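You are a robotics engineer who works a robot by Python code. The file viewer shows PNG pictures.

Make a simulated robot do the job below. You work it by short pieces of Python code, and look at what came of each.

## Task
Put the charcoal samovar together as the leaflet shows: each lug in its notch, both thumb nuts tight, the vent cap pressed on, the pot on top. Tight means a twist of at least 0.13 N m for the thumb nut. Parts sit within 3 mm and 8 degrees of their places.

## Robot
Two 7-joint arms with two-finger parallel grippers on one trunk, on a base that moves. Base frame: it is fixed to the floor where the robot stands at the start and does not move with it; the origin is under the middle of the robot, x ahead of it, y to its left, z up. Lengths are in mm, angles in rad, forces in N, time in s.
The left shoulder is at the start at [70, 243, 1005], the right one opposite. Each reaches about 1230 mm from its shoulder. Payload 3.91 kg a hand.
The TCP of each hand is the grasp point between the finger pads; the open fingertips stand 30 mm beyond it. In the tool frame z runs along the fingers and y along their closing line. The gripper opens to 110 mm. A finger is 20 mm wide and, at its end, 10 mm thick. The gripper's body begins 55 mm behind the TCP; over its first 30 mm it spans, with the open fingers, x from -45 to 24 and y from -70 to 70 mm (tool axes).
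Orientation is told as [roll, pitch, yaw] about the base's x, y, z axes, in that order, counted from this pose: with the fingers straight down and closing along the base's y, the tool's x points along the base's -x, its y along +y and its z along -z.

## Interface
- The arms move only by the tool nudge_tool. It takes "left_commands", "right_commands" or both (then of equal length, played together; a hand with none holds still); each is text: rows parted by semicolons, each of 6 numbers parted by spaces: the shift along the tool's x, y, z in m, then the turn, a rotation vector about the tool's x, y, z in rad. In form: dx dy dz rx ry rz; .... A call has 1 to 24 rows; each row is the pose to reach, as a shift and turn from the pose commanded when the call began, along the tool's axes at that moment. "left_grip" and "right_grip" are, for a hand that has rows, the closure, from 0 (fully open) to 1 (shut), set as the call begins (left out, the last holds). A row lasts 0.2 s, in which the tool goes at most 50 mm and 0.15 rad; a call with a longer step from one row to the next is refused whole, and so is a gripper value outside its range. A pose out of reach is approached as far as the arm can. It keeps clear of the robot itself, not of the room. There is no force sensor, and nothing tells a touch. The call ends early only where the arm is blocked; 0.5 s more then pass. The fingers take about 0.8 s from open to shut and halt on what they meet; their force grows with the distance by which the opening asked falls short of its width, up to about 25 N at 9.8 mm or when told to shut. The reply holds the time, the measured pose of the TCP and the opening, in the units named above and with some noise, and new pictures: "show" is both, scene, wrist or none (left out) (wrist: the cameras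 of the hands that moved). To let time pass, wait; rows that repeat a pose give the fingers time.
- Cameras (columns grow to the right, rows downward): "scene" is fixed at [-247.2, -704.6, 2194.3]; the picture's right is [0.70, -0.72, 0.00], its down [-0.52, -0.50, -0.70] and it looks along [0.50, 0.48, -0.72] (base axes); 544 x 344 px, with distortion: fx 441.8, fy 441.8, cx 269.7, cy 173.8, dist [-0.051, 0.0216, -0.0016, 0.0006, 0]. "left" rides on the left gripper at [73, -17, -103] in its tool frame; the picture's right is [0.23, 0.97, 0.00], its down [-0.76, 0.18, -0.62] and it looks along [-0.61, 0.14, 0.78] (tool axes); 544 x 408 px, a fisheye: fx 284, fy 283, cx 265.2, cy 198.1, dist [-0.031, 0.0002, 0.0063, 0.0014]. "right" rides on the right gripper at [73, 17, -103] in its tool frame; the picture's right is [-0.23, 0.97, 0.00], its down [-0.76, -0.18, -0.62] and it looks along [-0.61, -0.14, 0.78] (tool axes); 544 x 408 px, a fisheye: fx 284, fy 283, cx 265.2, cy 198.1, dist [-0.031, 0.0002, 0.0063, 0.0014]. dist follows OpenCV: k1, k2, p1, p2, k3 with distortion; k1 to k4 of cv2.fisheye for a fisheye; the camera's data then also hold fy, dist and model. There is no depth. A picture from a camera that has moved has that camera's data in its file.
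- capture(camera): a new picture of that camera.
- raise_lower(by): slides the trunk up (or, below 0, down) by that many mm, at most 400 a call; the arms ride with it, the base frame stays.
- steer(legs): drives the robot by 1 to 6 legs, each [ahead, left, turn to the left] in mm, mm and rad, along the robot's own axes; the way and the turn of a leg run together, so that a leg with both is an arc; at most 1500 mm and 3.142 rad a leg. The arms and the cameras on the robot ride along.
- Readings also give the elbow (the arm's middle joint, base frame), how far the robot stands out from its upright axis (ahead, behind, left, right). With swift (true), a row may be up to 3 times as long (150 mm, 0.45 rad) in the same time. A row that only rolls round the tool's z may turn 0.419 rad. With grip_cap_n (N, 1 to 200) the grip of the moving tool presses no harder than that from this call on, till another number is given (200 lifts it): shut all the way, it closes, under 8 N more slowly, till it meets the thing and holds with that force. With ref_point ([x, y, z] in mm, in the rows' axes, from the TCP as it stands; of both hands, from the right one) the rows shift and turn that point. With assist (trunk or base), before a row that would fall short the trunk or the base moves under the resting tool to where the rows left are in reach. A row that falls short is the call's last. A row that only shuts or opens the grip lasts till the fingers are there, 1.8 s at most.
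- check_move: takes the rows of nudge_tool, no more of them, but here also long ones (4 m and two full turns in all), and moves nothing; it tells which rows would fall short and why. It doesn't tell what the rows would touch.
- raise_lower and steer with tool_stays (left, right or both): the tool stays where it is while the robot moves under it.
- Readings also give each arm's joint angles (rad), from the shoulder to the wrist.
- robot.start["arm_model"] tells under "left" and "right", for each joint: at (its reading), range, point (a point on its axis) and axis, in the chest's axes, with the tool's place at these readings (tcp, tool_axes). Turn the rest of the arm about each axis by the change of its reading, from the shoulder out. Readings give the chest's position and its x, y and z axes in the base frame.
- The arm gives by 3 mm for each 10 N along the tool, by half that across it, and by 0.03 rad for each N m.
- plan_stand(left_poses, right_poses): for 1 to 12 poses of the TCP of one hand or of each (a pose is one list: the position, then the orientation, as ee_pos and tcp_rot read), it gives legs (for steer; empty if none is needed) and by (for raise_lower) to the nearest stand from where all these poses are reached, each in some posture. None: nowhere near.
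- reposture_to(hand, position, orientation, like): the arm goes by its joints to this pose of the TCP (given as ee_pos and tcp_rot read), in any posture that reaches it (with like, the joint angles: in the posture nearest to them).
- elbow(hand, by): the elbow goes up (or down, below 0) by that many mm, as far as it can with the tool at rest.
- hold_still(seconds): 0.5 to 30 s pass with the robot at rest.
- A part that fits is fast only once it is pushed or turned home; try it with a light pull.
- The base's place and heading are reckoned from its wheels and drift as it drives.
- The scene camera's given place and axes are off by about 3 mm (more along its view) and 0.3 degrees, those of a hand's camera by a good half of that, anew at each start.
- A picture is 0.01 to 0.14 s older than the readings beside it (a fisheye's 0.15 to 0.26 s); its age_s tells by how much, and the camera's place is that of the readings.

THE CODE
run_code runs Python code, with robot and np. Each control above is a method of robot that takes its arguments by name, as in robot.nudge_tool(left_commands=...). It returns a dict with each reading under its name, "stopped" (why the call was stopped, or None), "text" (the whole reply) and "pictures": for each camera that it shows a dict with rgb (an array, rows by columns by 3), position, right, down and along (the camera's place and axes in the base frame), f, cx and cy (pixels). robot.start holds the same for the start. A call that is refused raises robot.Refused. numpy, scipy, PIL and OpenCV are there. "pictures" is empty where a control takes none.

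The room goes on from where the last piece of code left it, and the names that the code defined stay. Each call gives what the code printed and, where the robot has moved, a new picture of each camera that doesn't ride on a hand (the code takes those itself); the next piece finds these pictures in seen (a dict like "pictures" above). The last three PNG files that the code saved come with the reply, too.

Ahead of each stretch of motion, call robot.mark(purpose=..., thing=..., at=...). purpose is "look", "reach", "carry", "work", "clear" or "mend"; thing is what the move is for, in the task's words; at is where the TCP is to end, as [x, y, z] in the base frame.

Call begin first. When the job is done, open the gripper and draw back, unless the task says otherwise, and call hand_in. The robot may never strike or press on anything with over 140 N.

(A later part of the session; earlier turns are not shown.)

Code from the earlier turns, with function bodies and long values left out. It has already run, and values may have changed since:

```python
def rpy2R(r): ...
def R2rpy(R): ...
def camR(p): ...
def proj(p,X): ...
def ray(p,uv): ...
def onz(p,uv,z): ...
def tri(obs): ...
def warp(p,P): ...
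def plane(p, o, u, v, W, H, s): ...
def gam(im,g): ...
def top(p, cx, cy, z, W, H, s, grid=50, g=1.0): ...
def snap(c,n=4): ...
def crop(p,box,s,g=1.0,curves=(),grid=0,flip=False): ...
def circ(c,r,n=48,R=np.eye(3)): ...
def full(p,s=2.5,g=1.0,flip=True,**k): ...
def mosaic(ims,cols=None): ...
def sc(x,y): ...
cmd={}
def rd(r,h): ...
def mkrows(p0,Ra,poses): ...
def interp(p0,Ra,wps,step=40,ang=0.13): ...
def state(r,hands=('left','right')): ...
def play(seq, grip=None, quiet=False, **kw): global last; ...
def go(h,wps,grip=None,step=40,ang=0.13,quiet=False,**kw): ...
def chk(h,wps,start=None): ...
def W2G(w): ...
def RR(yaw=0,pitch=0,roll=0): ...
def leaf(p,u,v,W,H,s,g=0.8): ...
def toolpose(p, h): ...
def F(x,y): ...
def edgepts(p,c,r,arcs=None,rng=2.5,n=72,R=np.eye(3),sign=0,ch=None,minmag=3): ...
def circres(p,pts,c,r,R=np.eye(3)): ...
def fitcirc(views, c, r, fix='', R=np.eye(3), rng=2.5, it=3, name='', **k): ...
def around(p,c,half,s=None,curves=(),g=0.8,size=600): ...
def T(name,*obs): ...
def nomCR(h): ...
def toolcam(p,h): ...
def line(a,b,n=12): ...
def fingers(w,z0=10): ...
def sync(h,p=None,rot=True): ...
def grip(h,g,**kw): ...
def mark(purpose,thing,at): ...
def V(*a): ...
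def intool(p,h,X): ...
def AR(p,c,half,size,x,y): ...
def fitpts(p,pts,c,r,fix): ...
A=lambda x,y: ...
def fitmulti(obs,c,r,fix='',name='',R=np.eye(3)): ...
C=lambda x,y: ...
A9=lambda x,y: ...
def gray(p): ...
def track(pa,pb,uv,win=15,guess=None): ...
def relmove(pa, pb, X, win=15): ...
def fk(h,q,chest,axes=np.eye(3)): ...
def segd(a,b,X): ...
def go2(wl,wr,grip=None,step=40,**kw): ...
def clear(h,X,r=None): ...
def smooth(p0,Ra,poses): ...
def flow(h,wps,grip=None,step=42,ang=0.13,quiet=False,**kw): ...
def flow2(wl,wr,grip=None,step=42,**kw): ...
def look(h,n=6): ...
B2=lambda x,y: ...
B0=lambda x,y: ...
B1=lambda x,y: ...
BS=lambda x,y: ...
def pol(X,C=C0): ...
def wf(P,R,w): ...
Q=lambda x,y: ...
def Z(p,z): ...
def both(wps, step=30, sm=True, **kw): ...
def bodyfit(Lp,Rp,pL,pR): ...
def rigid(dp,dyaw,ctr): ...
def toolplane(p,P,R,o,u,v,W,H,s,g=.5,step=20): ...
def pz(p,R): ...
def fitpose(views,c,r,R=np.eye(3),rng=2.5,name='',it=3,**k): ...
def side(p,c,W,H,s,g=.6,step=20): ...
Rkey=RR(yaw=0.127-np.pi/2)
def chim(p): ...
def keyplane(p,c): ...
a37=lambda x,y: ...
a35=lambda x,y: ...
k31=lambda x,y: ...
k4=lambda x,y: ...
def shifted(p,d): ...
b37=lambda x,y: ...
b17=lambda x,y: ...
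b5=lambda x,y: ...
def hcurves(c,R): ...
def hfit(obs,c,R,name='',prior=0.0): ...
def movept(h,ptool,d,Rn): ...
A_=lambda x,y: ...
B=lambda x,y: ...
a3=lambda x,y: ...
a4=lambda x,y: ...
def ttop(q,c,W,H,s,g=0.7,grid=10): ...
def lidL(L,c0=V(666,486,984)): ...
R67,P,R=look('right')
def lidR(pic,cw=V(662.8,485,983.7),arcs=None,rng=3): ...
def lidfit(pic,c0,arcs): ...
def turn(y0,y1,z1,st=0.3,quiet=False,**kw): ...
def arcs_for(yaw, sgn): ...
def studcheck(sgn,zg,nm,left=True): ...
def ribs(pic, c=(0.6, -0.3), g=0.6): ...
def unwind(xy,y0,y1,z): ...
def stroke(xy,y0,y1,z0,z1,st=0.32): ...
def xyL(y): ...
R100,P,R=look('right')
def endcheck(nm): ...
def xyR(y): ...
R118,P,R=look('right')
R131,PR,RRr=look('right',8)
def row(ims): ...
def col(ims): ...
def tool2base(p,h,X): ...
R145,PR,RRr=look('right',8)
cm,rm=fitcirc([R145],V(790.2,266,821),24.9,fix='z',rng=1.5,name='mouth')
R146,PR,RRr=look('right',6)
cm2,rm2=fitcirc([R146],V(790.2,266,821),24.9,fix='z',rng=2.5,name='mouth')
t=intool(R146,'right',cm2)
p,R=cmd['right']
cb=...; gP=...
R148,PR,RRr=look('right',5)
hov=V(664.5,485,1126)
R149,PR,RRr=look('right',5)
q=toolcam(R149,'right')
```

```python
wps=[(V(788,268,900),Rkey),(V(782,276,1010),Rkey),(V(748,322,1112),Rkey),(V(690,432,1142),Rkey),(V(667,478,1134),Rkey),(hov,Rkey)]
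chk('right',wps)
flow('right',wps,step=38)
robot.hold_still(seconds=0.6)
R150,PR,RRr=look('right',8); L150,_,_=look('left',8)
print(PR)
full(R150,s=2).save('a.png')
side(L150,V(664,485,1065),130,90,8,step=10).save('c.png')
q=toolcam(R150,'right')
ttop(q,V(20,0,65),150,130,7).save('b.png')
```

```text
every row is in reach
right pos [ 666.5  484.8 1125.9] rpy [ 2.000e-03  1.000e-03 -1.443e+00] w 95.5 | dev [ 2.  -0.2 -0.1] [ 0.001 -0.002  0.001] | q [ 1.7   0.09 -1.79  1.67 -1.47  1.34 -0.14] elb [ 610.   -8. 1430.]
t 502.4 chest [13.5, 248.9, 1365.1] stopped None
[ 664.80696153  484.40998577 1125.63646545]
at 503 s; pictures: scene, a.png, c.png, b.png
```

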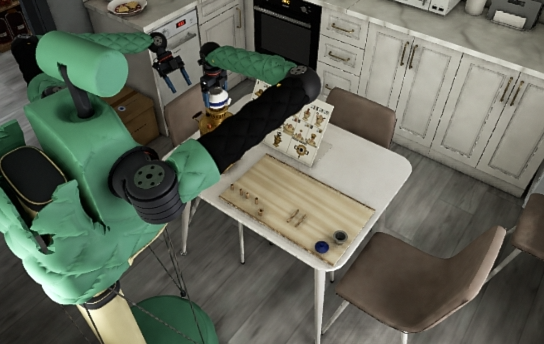

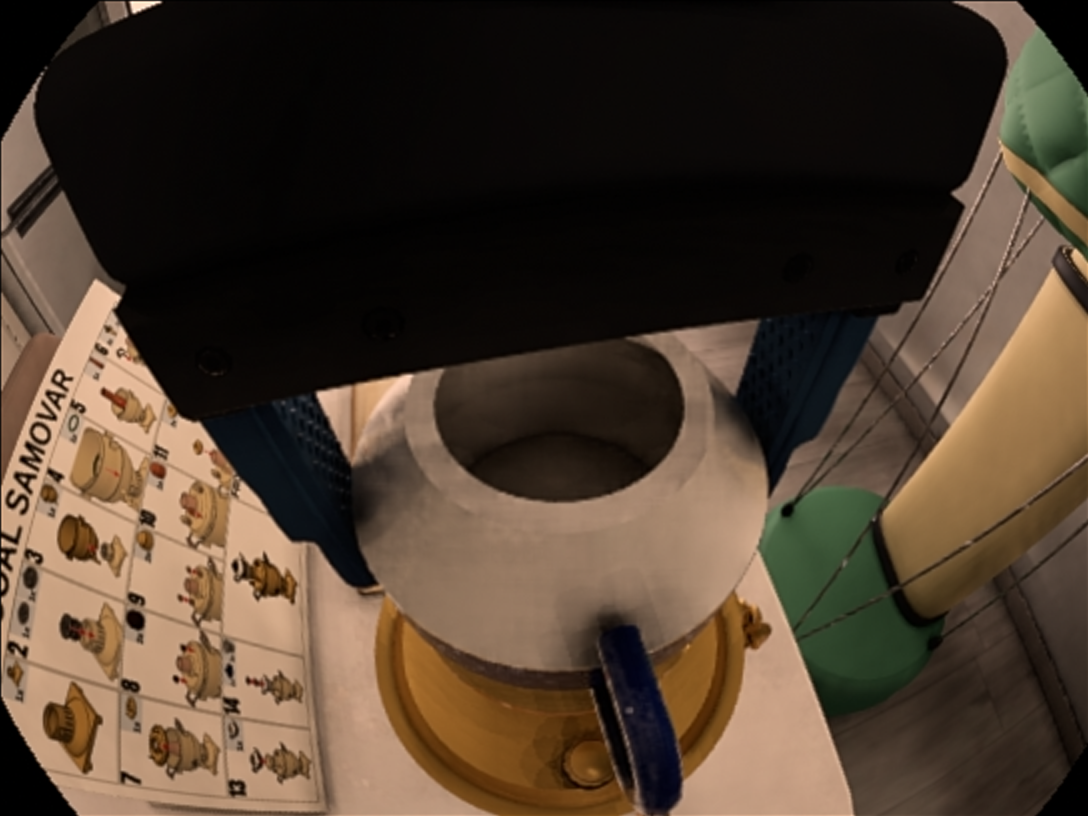

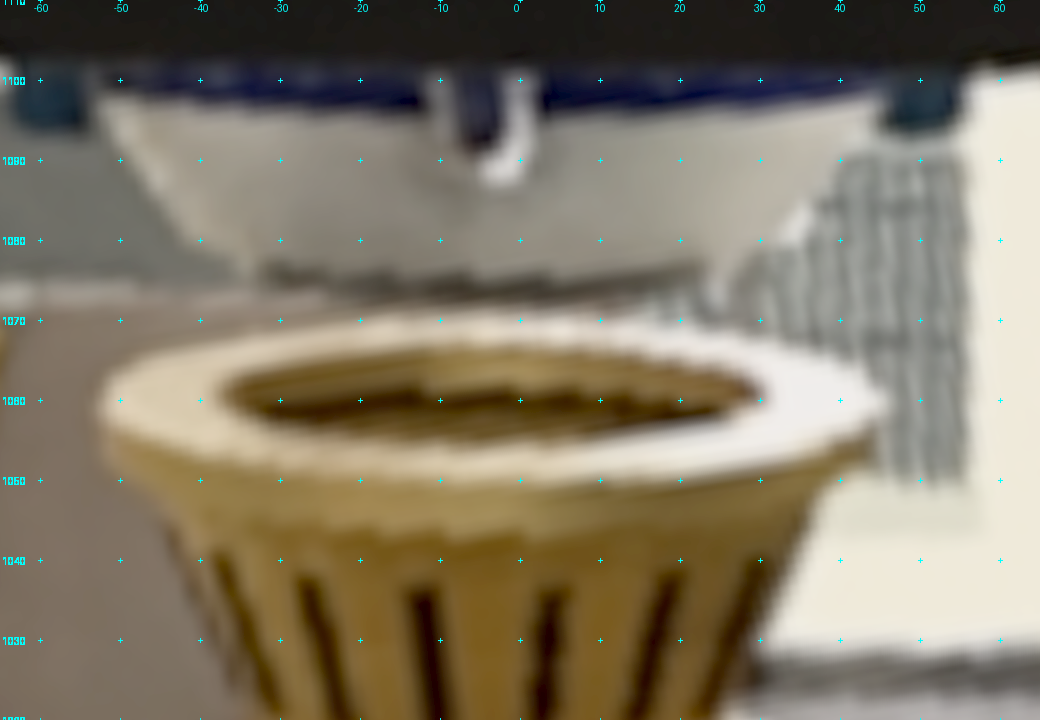

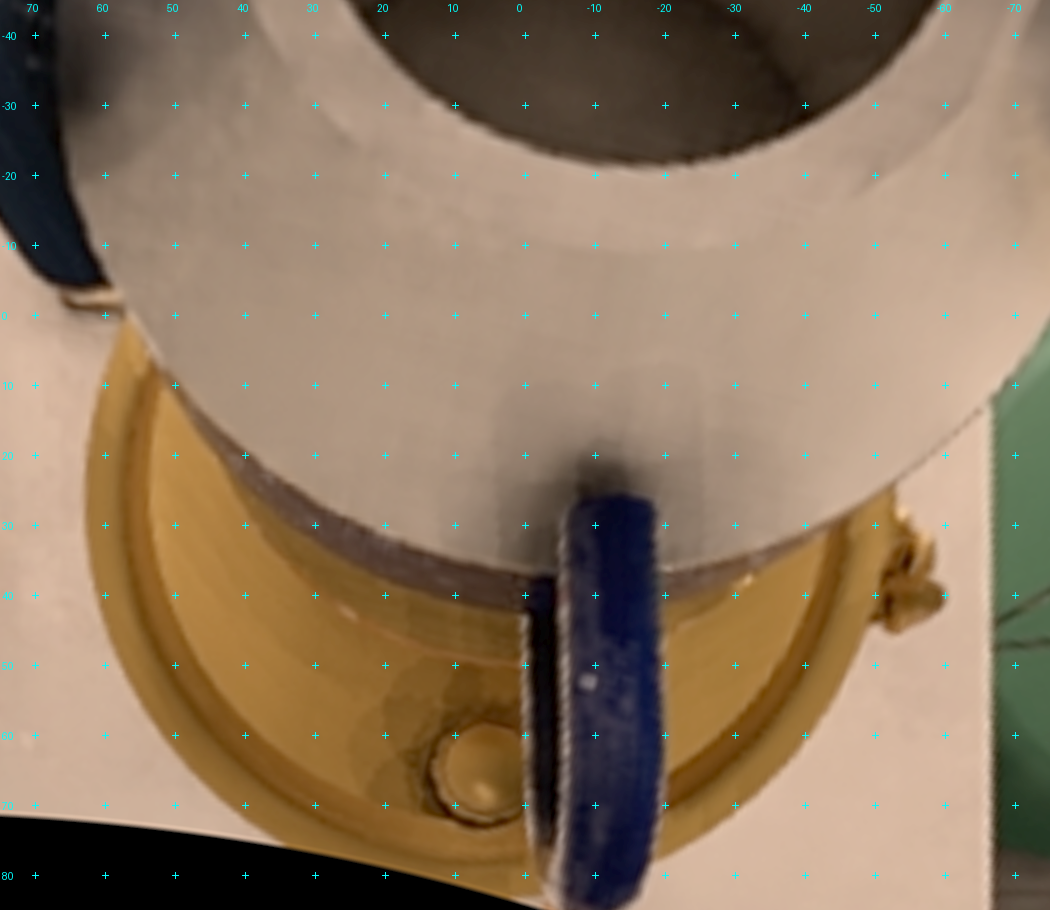

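```python
m1=fitcirc([(q,[(-100,100)])],V(0.3,0,-17.8),25.0,fix='z',rng=2,name='mouth')
cr=fitcirc([(q,[(5,50),(-45,-28)])],V(1.9,0,64.5),48.3,fix='zr',rng=2,name='crown')
ld=fitcirc([(q,[(20,110),(-80,-35)])],V(1.5,0,142),71.3,fix='r',rng=2.5,name='lid')
rm=fitcirc([(q,[(25,110),(-75,-35)])],V(1.5,0,154),88.4,fix='r',rng=2.5,name='rim')
print(intool(R150,'right',V(664.3,485.5,1061)))
```

```text
mouth c [  0.2  -0.2 -17.8] r 25.2 n [41] res 0.10
crown c [ 1.3 -0.5 64.5] r 48.3 n [14] res 0.35
lid c [  1.1  -0.5 142.6] r 71.3 n [29] res 0.10
rim c [  0.7  -0.6 155.4] r 88.4 n [24] res 0.10
[ 1.09404173 -0.38198179 64.63725682]
at 503 s; pictures: none, as the robot has not moved
```

```python
p,R=cmd['right']
p5=p+R@V(0.9,-0.6,0)
mark('carry','teapot',Z(p5,1104))
play({'right':[(Z(p5,z),Rkey) for z in (1121,1116,1112,1109)]})
robot.hold_still(seconds=0.5)
R151,PR,RRr=look('right',8); L151,_,_=look('left',8)
print(PR)
q=toolcam(R151,'right')
m1=fitcirc([(q,[(-100,100)])],V(0.3,0,-17.8),25.0,fix='z',rng=2,name='mouth')
ld=fitcirc([(q,[(20,110),(-80,-35)])],V(0.3,0,125.6),71.3,fix='r',rng=2.5,name='lid')
side(L151,V(664,485,1065),130,90,8,step=10).save('c.png')
```

```text
right pos [ 664.4  487.3 1108.2] rpy [ 0.000e+00  1.000e-03 -1.443e+00] w 95.5 | dev [ 0.6  1.5 -0.8] [0.001 0.    0.001] | q [ 1.69  0.08 -1.81  1.66 -1.48  1.33 -0.14] elb [ 609.   -8. 1419.]
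t 504.3 chest [13.5, 249.2, 1365.1] stopped None
[ 665.27023674  487.50658557 1107.48646101]
mouth c [  0.2  -0.2 -17.8] r 25.1 n [41] res 0.10
lid c [ -0.2   0.3 124.5] r 71.3 n [29] res 0.10
at 505 s; pictures: scene, c.png
```

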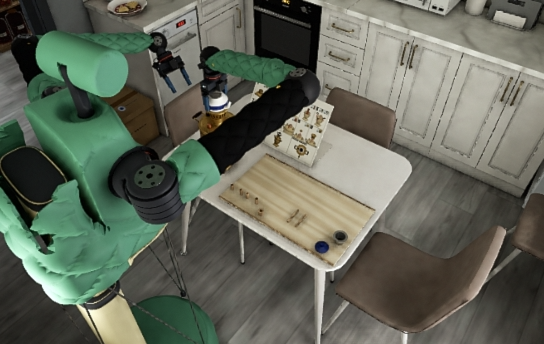

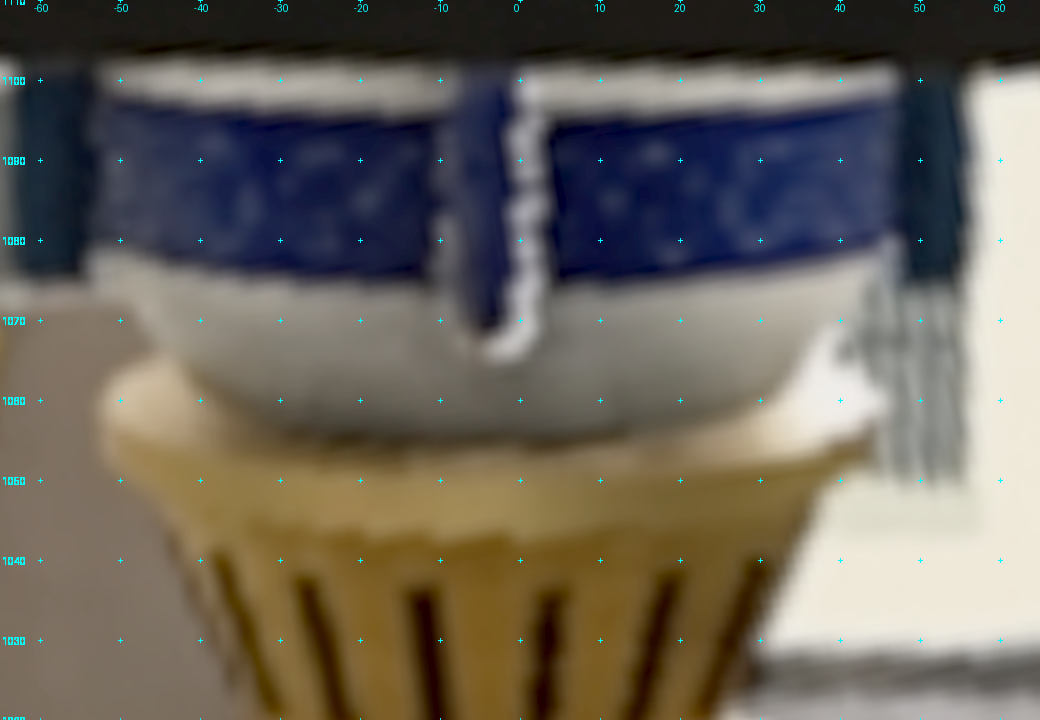

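```python
p,R=cmd['right']
p5=p+R@V(-0.2,0.3,0)
play({'right':[(Z(p5,z),Rkey) for z in (1107,1105.3,1105.3)]})
R152,PR,RRr=look('right',8); L152,_,_=look('left',8)
print(PR)
q=toolcam(R152,'right')
m1=fitcirc([(q,[(-100,100)])],V(0.3,0,-17.8),25.0,fix='z',rng=2,name='mouth')
ld=fitcirc([(q,[(20,110),(-80,-35)])],V(0.3,0,122),71.3,fix='r',rng=2.5,name='lid')
col([side(L151,V(664,485,1065),130,50,8,step=10),side(L152,V(664,485,1065),130,50,8,step=10)]).save('c.png')
# strainer and pot lid from earlier views
for n,zz in (('R131',790),):
    print(fitcirc([R131],V(690,-190,790),29,fix='z',rng=5,name='strainer'))
row([top(p,690,-190,790,110,110,5,grid=10) for p in (R131,R67,R100)]).save('a.png')
for p in (R131,R67,R100,R118): print(p['position'])
```

```text
right pos [ 664.1  485.5 1105.7] rpy [-1.000e-03 -1.000e-03 -1.443e+00] w 95.5 | dev [-0.  -0.2  0.4] [-0.001  0.001  0.001] | q [ 1.68  0.08 -1.81  1.66 -1.48  1.33 -0.14] elb [ 611.   -7. 1418.]
t 505.8 chest [12.1, 250.0, 1364.8] stopped None
[ 663.82519459  485.2786038  1105.07253342]
mouth c [  0.2  -0.2 -17.8] r 25.2 n [41] res 0.11
lid c [  1.    0.4 122.4] r 71.3 n [28] res 0.10
strainer c [ 690.1 -190.   790. ] r 30.1 n [16] res 0.73
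(array([ 690.1192486 , -190.02876388,  790.        ]), np.float64(30.072710230260768))
[576.2 -65.7 931.7]
[506.4   2.1 928.3]
[509.4 -47.  917.9]
[512.5 -89.6 918.3]
at 506 s; pictures: scene, c.png, a.png
```

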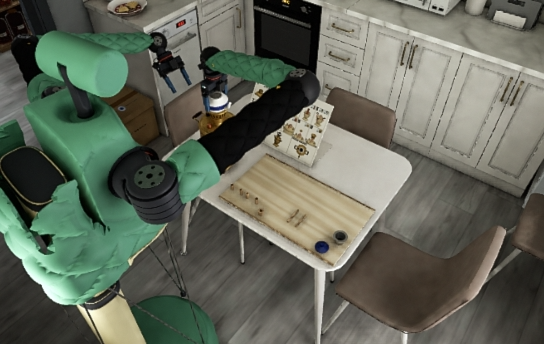

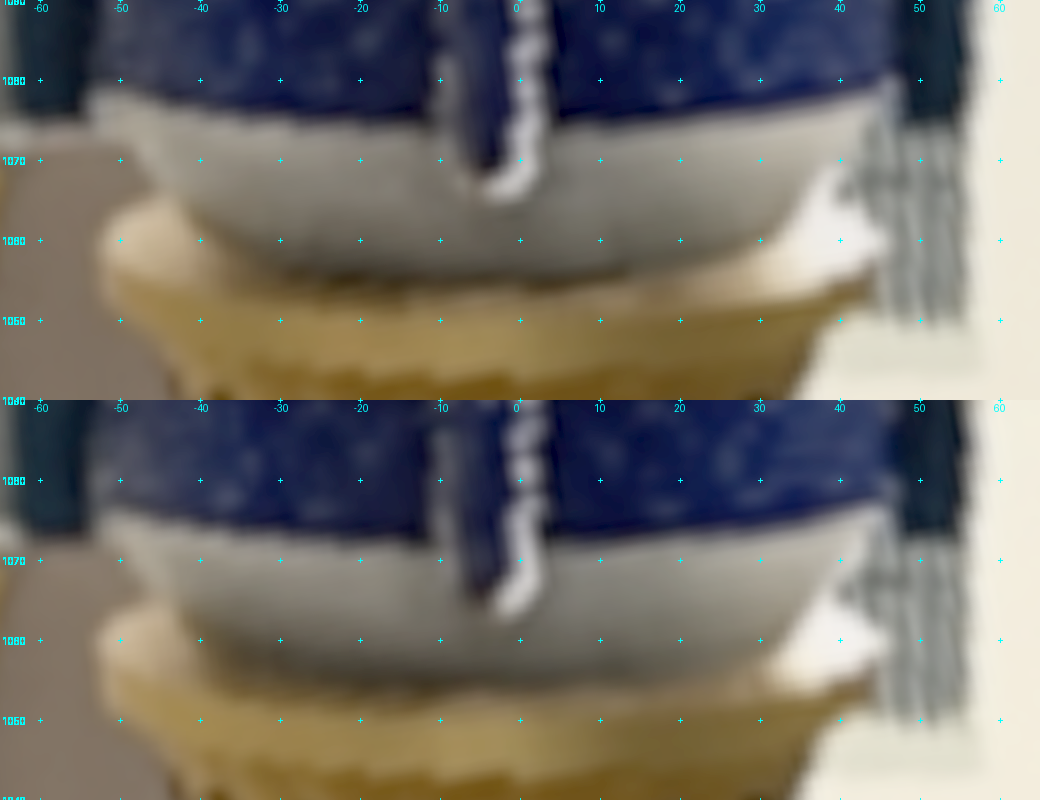

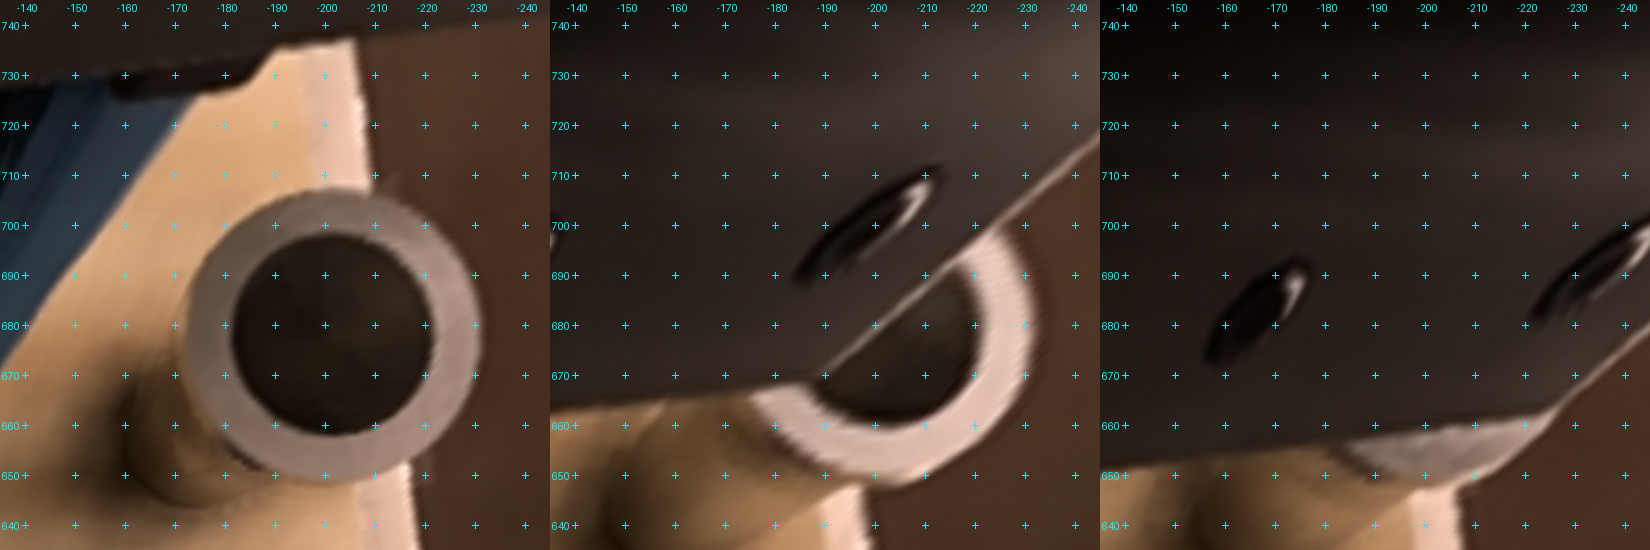

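```python
mark('clear','teapot',Z(p5,1170))
play({'right':[(Z(p5,z),Rkey) for z in (1106,1106.3,1106.5,1120,1145,1170)]},{'right':0.0},quiet=True)
R153,PR,RRr=look('right',4)
hovS=V(678,-201.5,838)
mark('reach','strainer',hovS)
wps=[(V(660,390,1168),Rkey),(V(660,170,1065),Rkey),(V(675,-150,895),Rkey),(V(678,-198,855),Rkey),(hovS,Rkey)]
flow('right',wps[:2],quiet=True) if False else None
flow('right',wps,grip=W2G(3),step=45)
robot.hold_still(seconds=0.5)
R154,PR,RRr=look('right',8); L154,_,_=look('left',8)
print(PR)
full(R154,s=2).save('a.png')
full(R153,s=2).save('b.png')
side(L154,V(664,485,1065),130,90,8,step=10).save('c.png')
```

```text
right pos [ 677.9 -202.2  838.1] rpy [-0.002 -0.002 -1.441] w 2.5 | dev [-0.1 -0.7  0.1] [-0.002  0.002  0.003] | q [ 1.5   1.08 -2.14  1.78 -1.77  0.96 -0.92] elb [ 354. -456. 1326.]
t 512.5 chest [9.8, 244.3, 1365.0] stopped None
[ 678.88021676 -202.62974493  837.50719741]
at 513 s; pictures: scene, a.png, b.png, c.png
```

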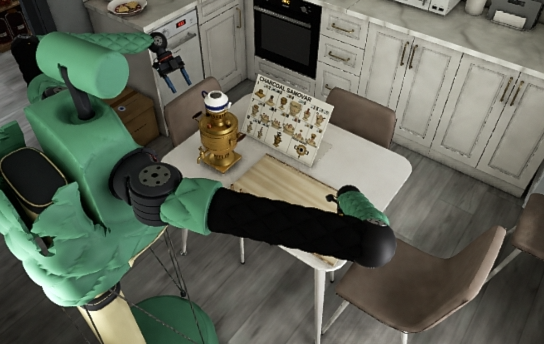

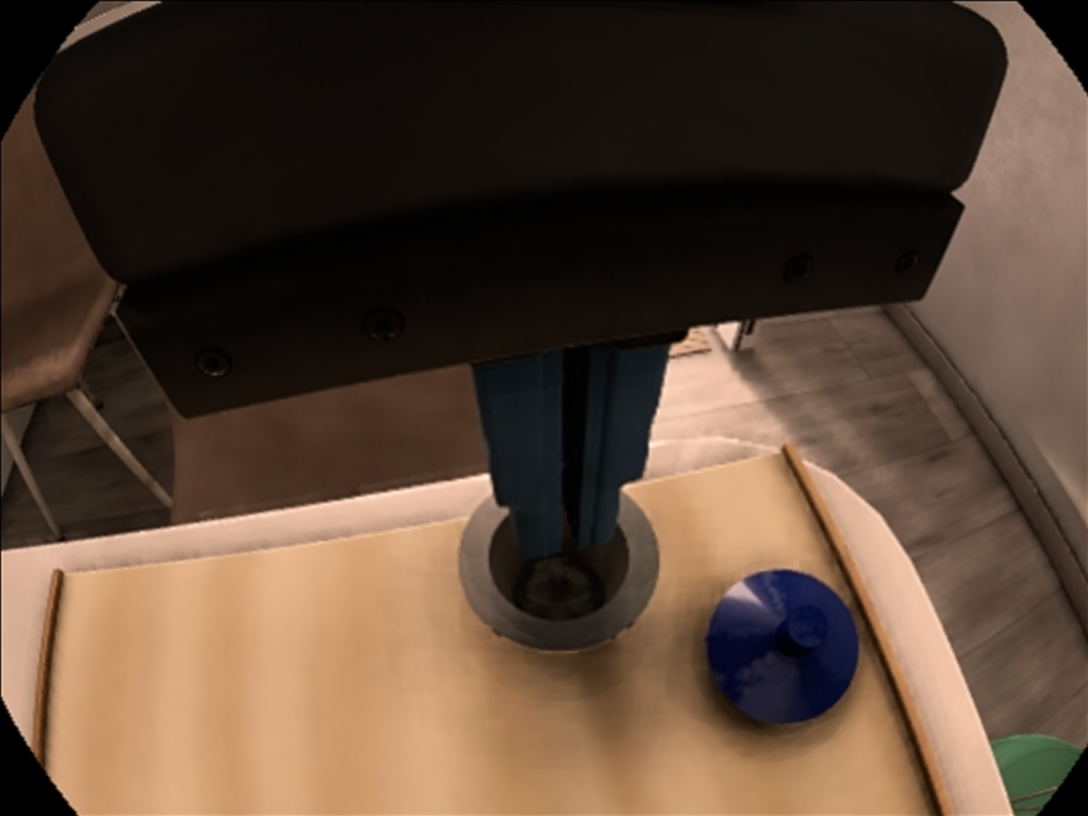

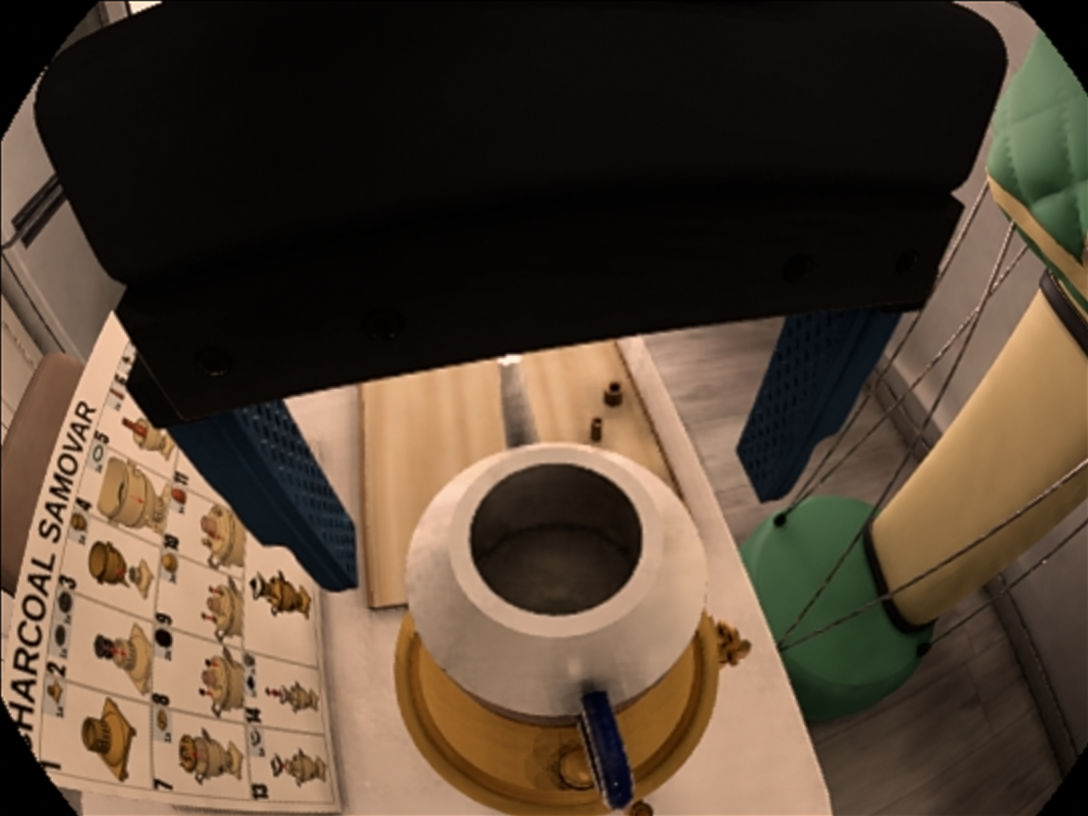

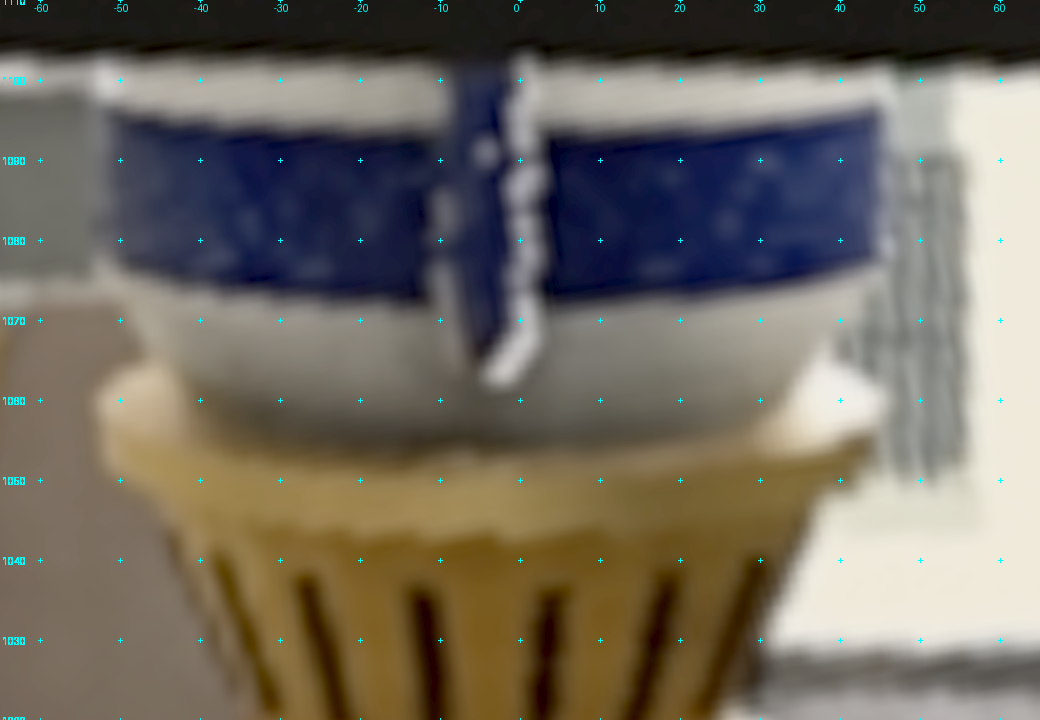

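```python
cs,rs=fitcirc([R131,(R154,[(-20,200)])],V(678,-201.5,790),20,rng=2.5,name='strainer in')
cs1,rs1=fitcirc([(R154,[(-20,200)])],cs,rs,fix='z',rng=2.5,name='strainer in')
cs2,rs2=fitcirc([(R154,[(-40,220)])],cs,29.5,fix='z',rng=2.5,name='strainer out')
print(intool(R154,'right',cs1))
cl,rl=fitcirc([R131,R154],V(605,-168,765),28,rng=6,name='lid')
row([top(R154,678,-201,cs[2],80,80,8,grid=10),top(R154,cl[0],cl[1],cl[2],80,80,8,grid=10),top(R131,cl[0],cl[1],cl[2],80,80,8,grid=10)]).save('a.png')
row([side(R131,V(678,-201.5,775),80,80,8,step=10),side(R131,Z(cl,775),80,80,8,step=10),side(R154,Z(cl,775),80,80,8,step=10)]).save('b.png')
```

```text
strainer in c [ 678.8 -202.6  788.9] r 20.4 n [72, 23] res 0.08
strainer in c [ 678.5 -202.6  788.9] r 20.2 n [24] res 0.79
strainer out c [ 678.5 -201.   788.9] r 29.1 n [19] res 0.74
[ 0.19554821 -0.20881073 48.59270292]
lid c [ 606.  -165.8  764.4] r 28.1 n [30, 72] res 0.18
at 513 s; pictures: a.png, b.png
```

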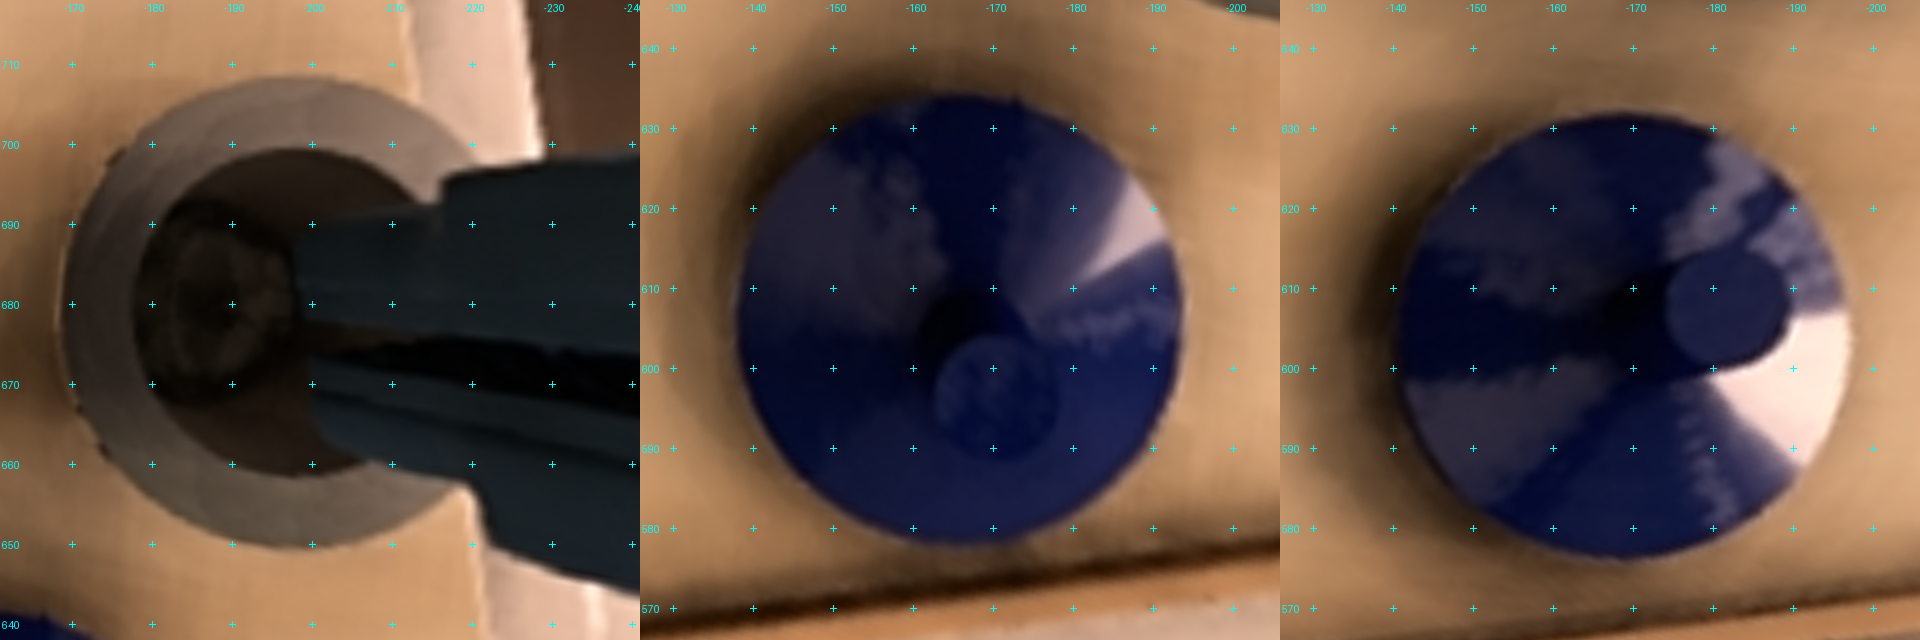

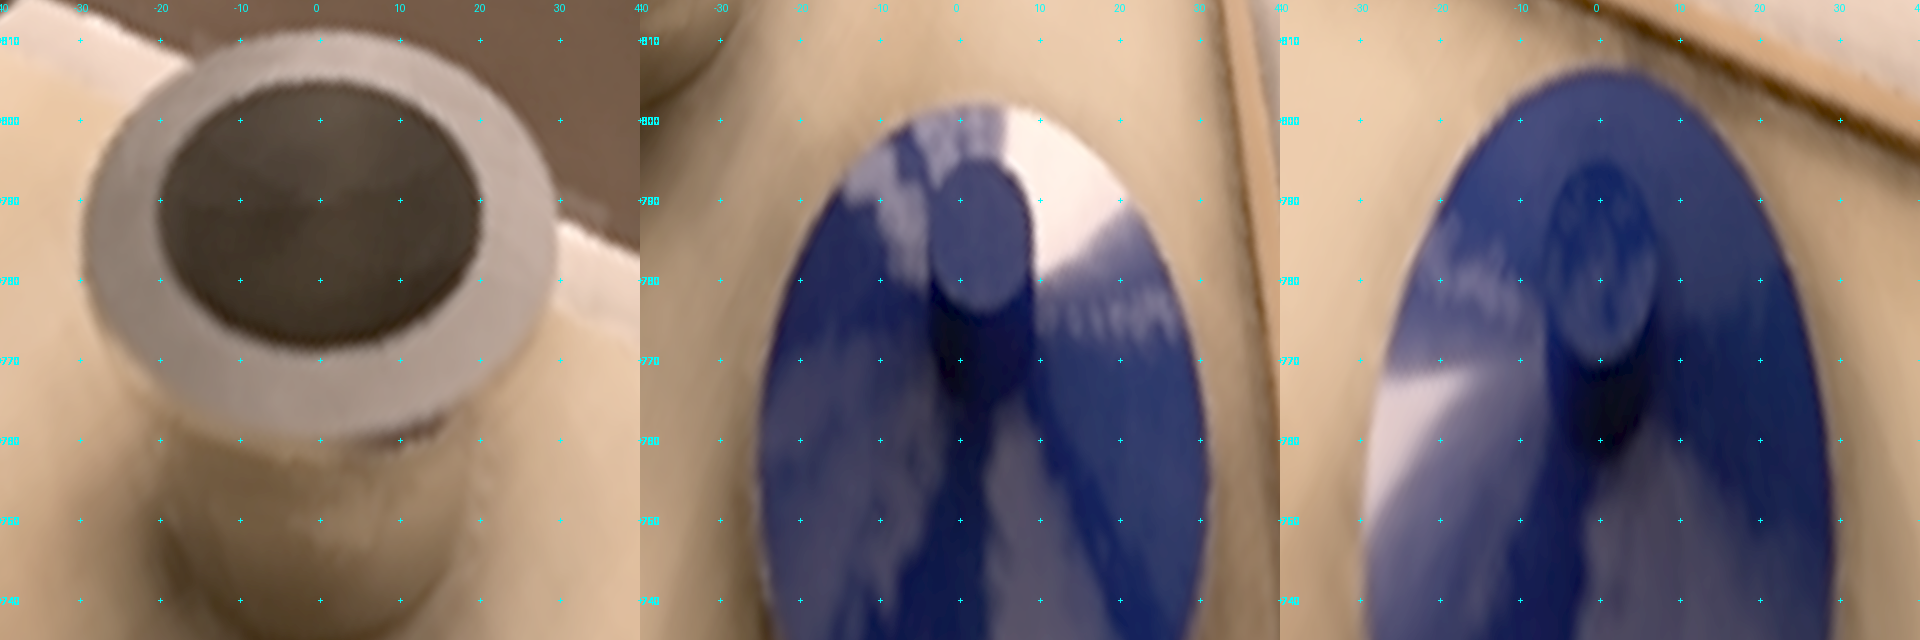

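```python
cs1,rs1=fitcirc([(R154,[(-20,200)])],V(679,-198,789),20.5,fix='z',rng=1.5,name='strainer in')
cs2,rs2=fitcirc([(R154,[(-40,220)])],V(679,-198,789),29.6,fix='z',rng=1.5,name='strainer out')
t=intool(R154,'right',cs1); print(t)
p,R=cmd['right']
gS=p+R@V(t[0]-1.4,t[1],0); gS[2]=805.5
print(gS)
mark('reach','strainer',gS)
play({'right':[(Z(gS,z),Rkey) for z in (830,821,813,807,805.5)]})
robot.hold_still(seconds=0.5)
R155,PR,RRr=look('right',8)
q=toolcam(R155,'right'); print(PR)
s1=fitcirc([(q,[(-75,75)])],V(1.4,0,16),20.5,fix='z',rng=2.5,name='in')
s2=fitcirc([(q,[(-90,90)])],V(1.4,0,16),29.6,fix='z',rng=2.5,name='out')
ttop(q,V(1.4,0,16),80,80,10).save('a.png')
```

```text
strainer in c [ 678.9 -198.1  789. ] r 20.6 n [44] res 0.10
strainer out c [ 678.9 -198.1  789. ] r 29.6 n [52] res 0.19
[ 4.53820823  0.81186853 48.49576307]
[ 678.40784808 -198.28423549  805.5       ]
right pos [ 679.1 -197.3  805.4] rpy [-0.002 -0.002 -1.441] w 2.5 | dev [ 0.7  1.  -0.1] [-0.002  0.002  0.003] | q [ 1.45  1.04 -2.14  1.74 -1.79  0.92 -0.91] elb [ 369. -451. 1311.]
t 514.2 chest [9.8, 244.1, 1365.0] stopped None
[ 679.2023188  -197.10911317  806.10284916]
in c [-0.2 -0.5 16. ] r 20.7 n [28] res 0.10
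out c [-0.3 -0.5 16. ] r 29.8 n [37] res 0.14
at 515 s; pictures: scene, a.png
```

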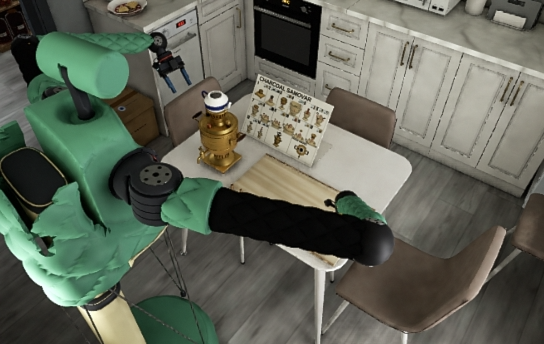

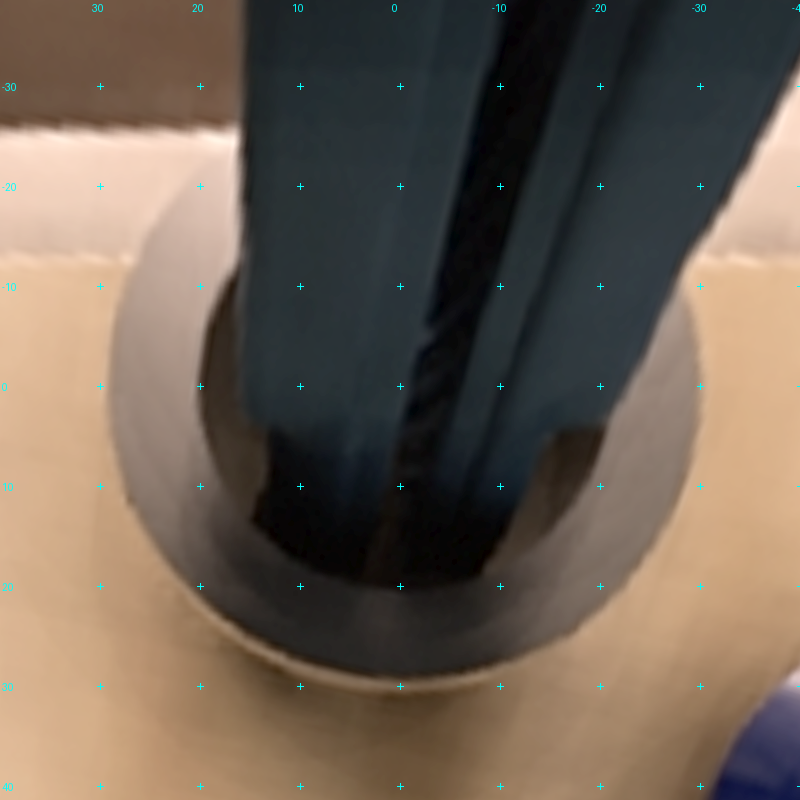

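```python
p,R=cmd['right']
gS=p+R@V(-1.0,-0.5,0)
play({'right':[(gS,Rkey)]*5},{'right':W2G(20)},grip_cap_n=10)
R156,PR,RRr=look('right',6)
q=toolcam(R156,'right')
s2=fitcirc([(q,[(-80,80)])],V(1,0,16),29.7,fix='r',rng=2.5,name='out')
s2=fitcirc([(q,[(-80,80)])],V(1,0,16),29.7,fix='z',rng=2.5,name='out')
ttop(q,V(1.4,0,16),80,80,10).save('a.png')
```

```text
right pos [ 676.6 -198.8  806.9] rpy [ 0.006  0.002 -1.44 ] w 13.4 | dev [-1.4  0.5  1.4] [ 0.003 -0.006  0.004] | q [ 1.44  1.05 -2.14  1.74 -1.79  0.91 -0.91] elb [ 367. -449. 1308.]
t 515.8 chest [9.8, 244.2, 1365.0] stopped None
out c [ 0.8 -0.4 15.2] r 29.7 n [33] res 0.12
out c [ 0.3 -0.5 16. ] r 29.9 n [33] res 0.12
at 516 s; pictures: scene, a.png
```

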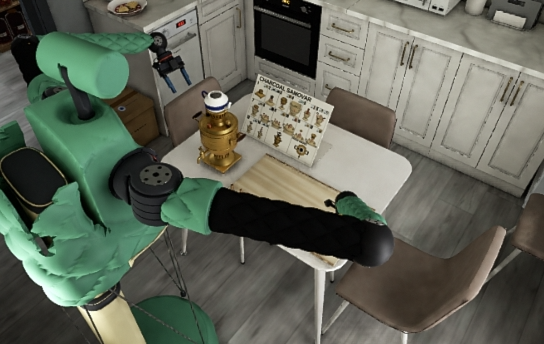

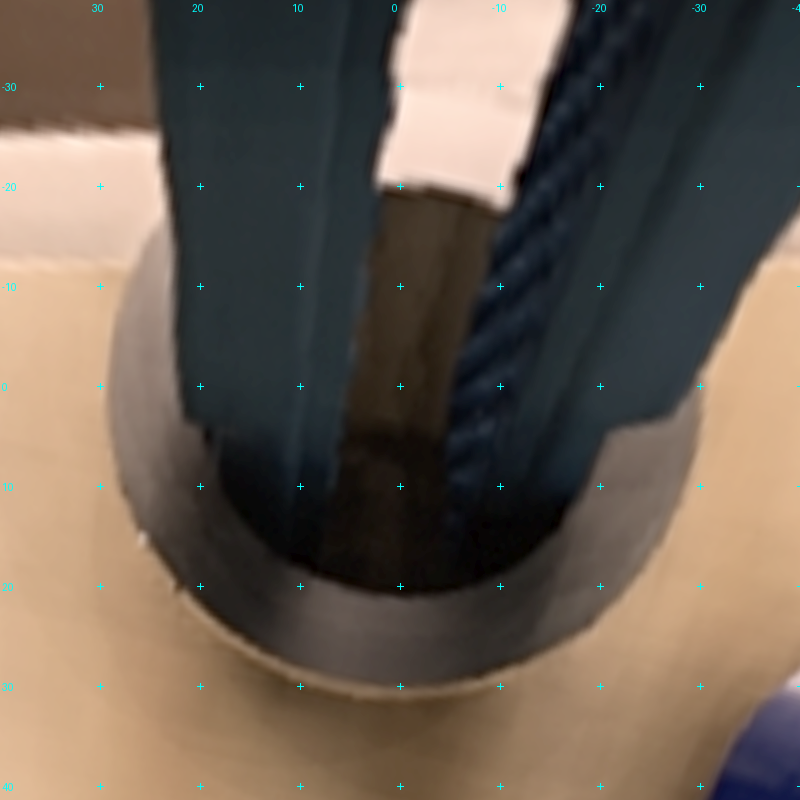

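```python
hov=V(664.3,485.5,1188)
mark('carry','strainer',hov)
play({'right':[(gS+V(0,0,z),Rkey) for z in (4,12,26)]})
R157,PR,RRr=look('right',6)
q=toolcam(R157,'right')
s2=fitcirc([(q,[(-80,80)])],V(0.5,-0.4,16),29.8,fix='r',rng=2.5,name='out')
s2=fitcirc([(q,[(-80,80)])],V(0.5,-0.4,16),29.8,fix='z',rng=2.5,name='out')
ttop(q,V(1.4,0,16),80,80,10).save('a.png')
```

```text
right pos [ 679.5 -199.2  831.4] rpy [ 0.006  0.002 -1.44 ] w 13.3 | dev [ 1.5  0.1 -0.1] [ 0.003 -0.006  0.004] | q [ 1.47  1.07 -2.12  1.77 -1.78  0.95 -0.92] elb [ 358. -457. 1317.]
t 517.6 chest [9.8, 244.1, 1365.0] stopped None
out c [ 0.6 -0.4 16.2] r 29.8 n [32] res 0.20
out c [ 0.7 -0.4 16. ] r 29.8 n [32] res 0.20
at 518 s; pictures: scene, a.png
```

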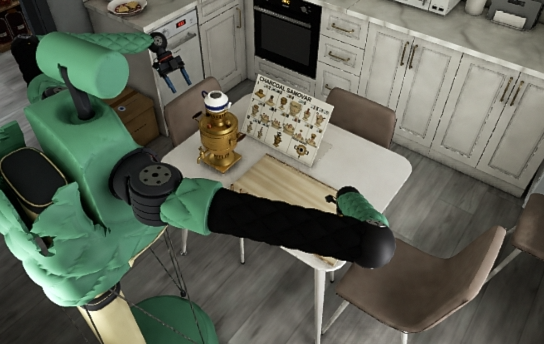

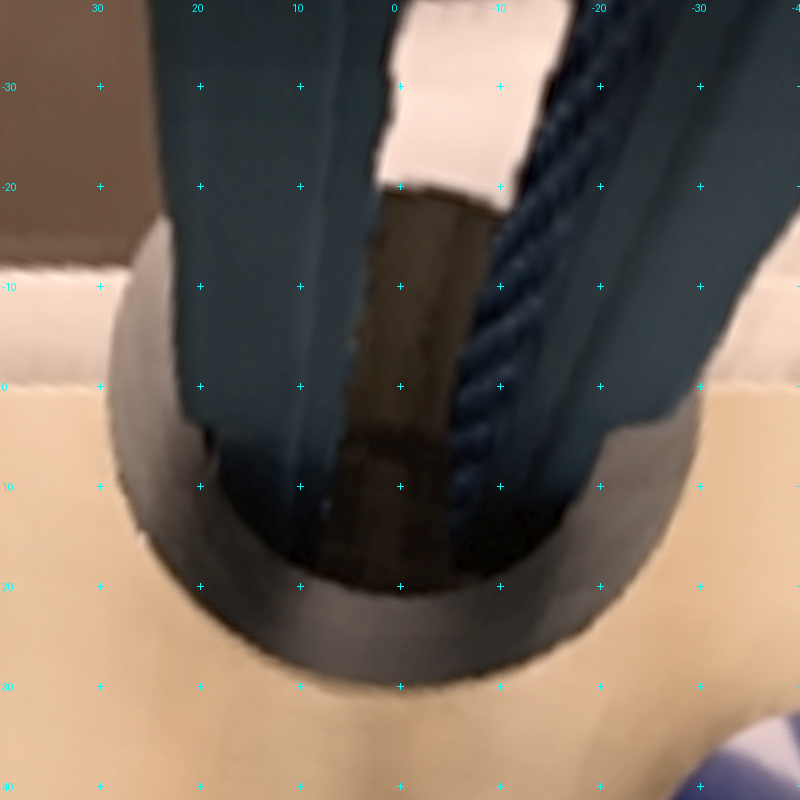

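```python
wps=[(V(677,-180,885),Rkey),(V(666,100,1065),Rkey),(V(662,345,1198),Rkey),(V(664,468,1196),Rkey),(hov,Rkey)]
chk('right',wps)
flow('right',wps,step=42)
robot.hold_still(seconds=0.6)
R158,PR,RRr=look('right',8)
q=toolcam(R158,'right'); print(PR)
s2=fitcirc([(q,[(-80,80)])],V(0.5,-0.4,16),29.8,fix='r',rng=2,name='out')
bl=fitcirc([(q,[(-100,-25),(20,100)])],V(0.5,0,86),49.7,fix='r',rng=3,name='belly')
full(R158,s=2).save('b.png')
ttop(q,V(10,0,64),100,100,9).save('a.png')
```

```text
every row is in reach
right pos [ 665.7  485.3 1186.6] rpy [ 1.000e-03 -3.000e-03 -1.443e+00] w 13.4 | dev [ 1.4 -0.2 -1.4] [-0.003 -0.001  0.001] | q [ 1.77  0.1  -1.77  1.67 -1.4   1.38 -0.15] elb [ 605.  -11. 1474.]
t 524.9 chest [13.2, 249.7, 1370.1] stopped None
[ 666.47189371  484.67988259 1185.71488863]
out c [ 0.5 -0.3 15.8] r 29.8 n [31] res 0.20
belly c [ 1.1 -1.3 87.8] r 49.7 n [33] res 0.19
at 526 s; pictures: scene, b.png, a.png
```

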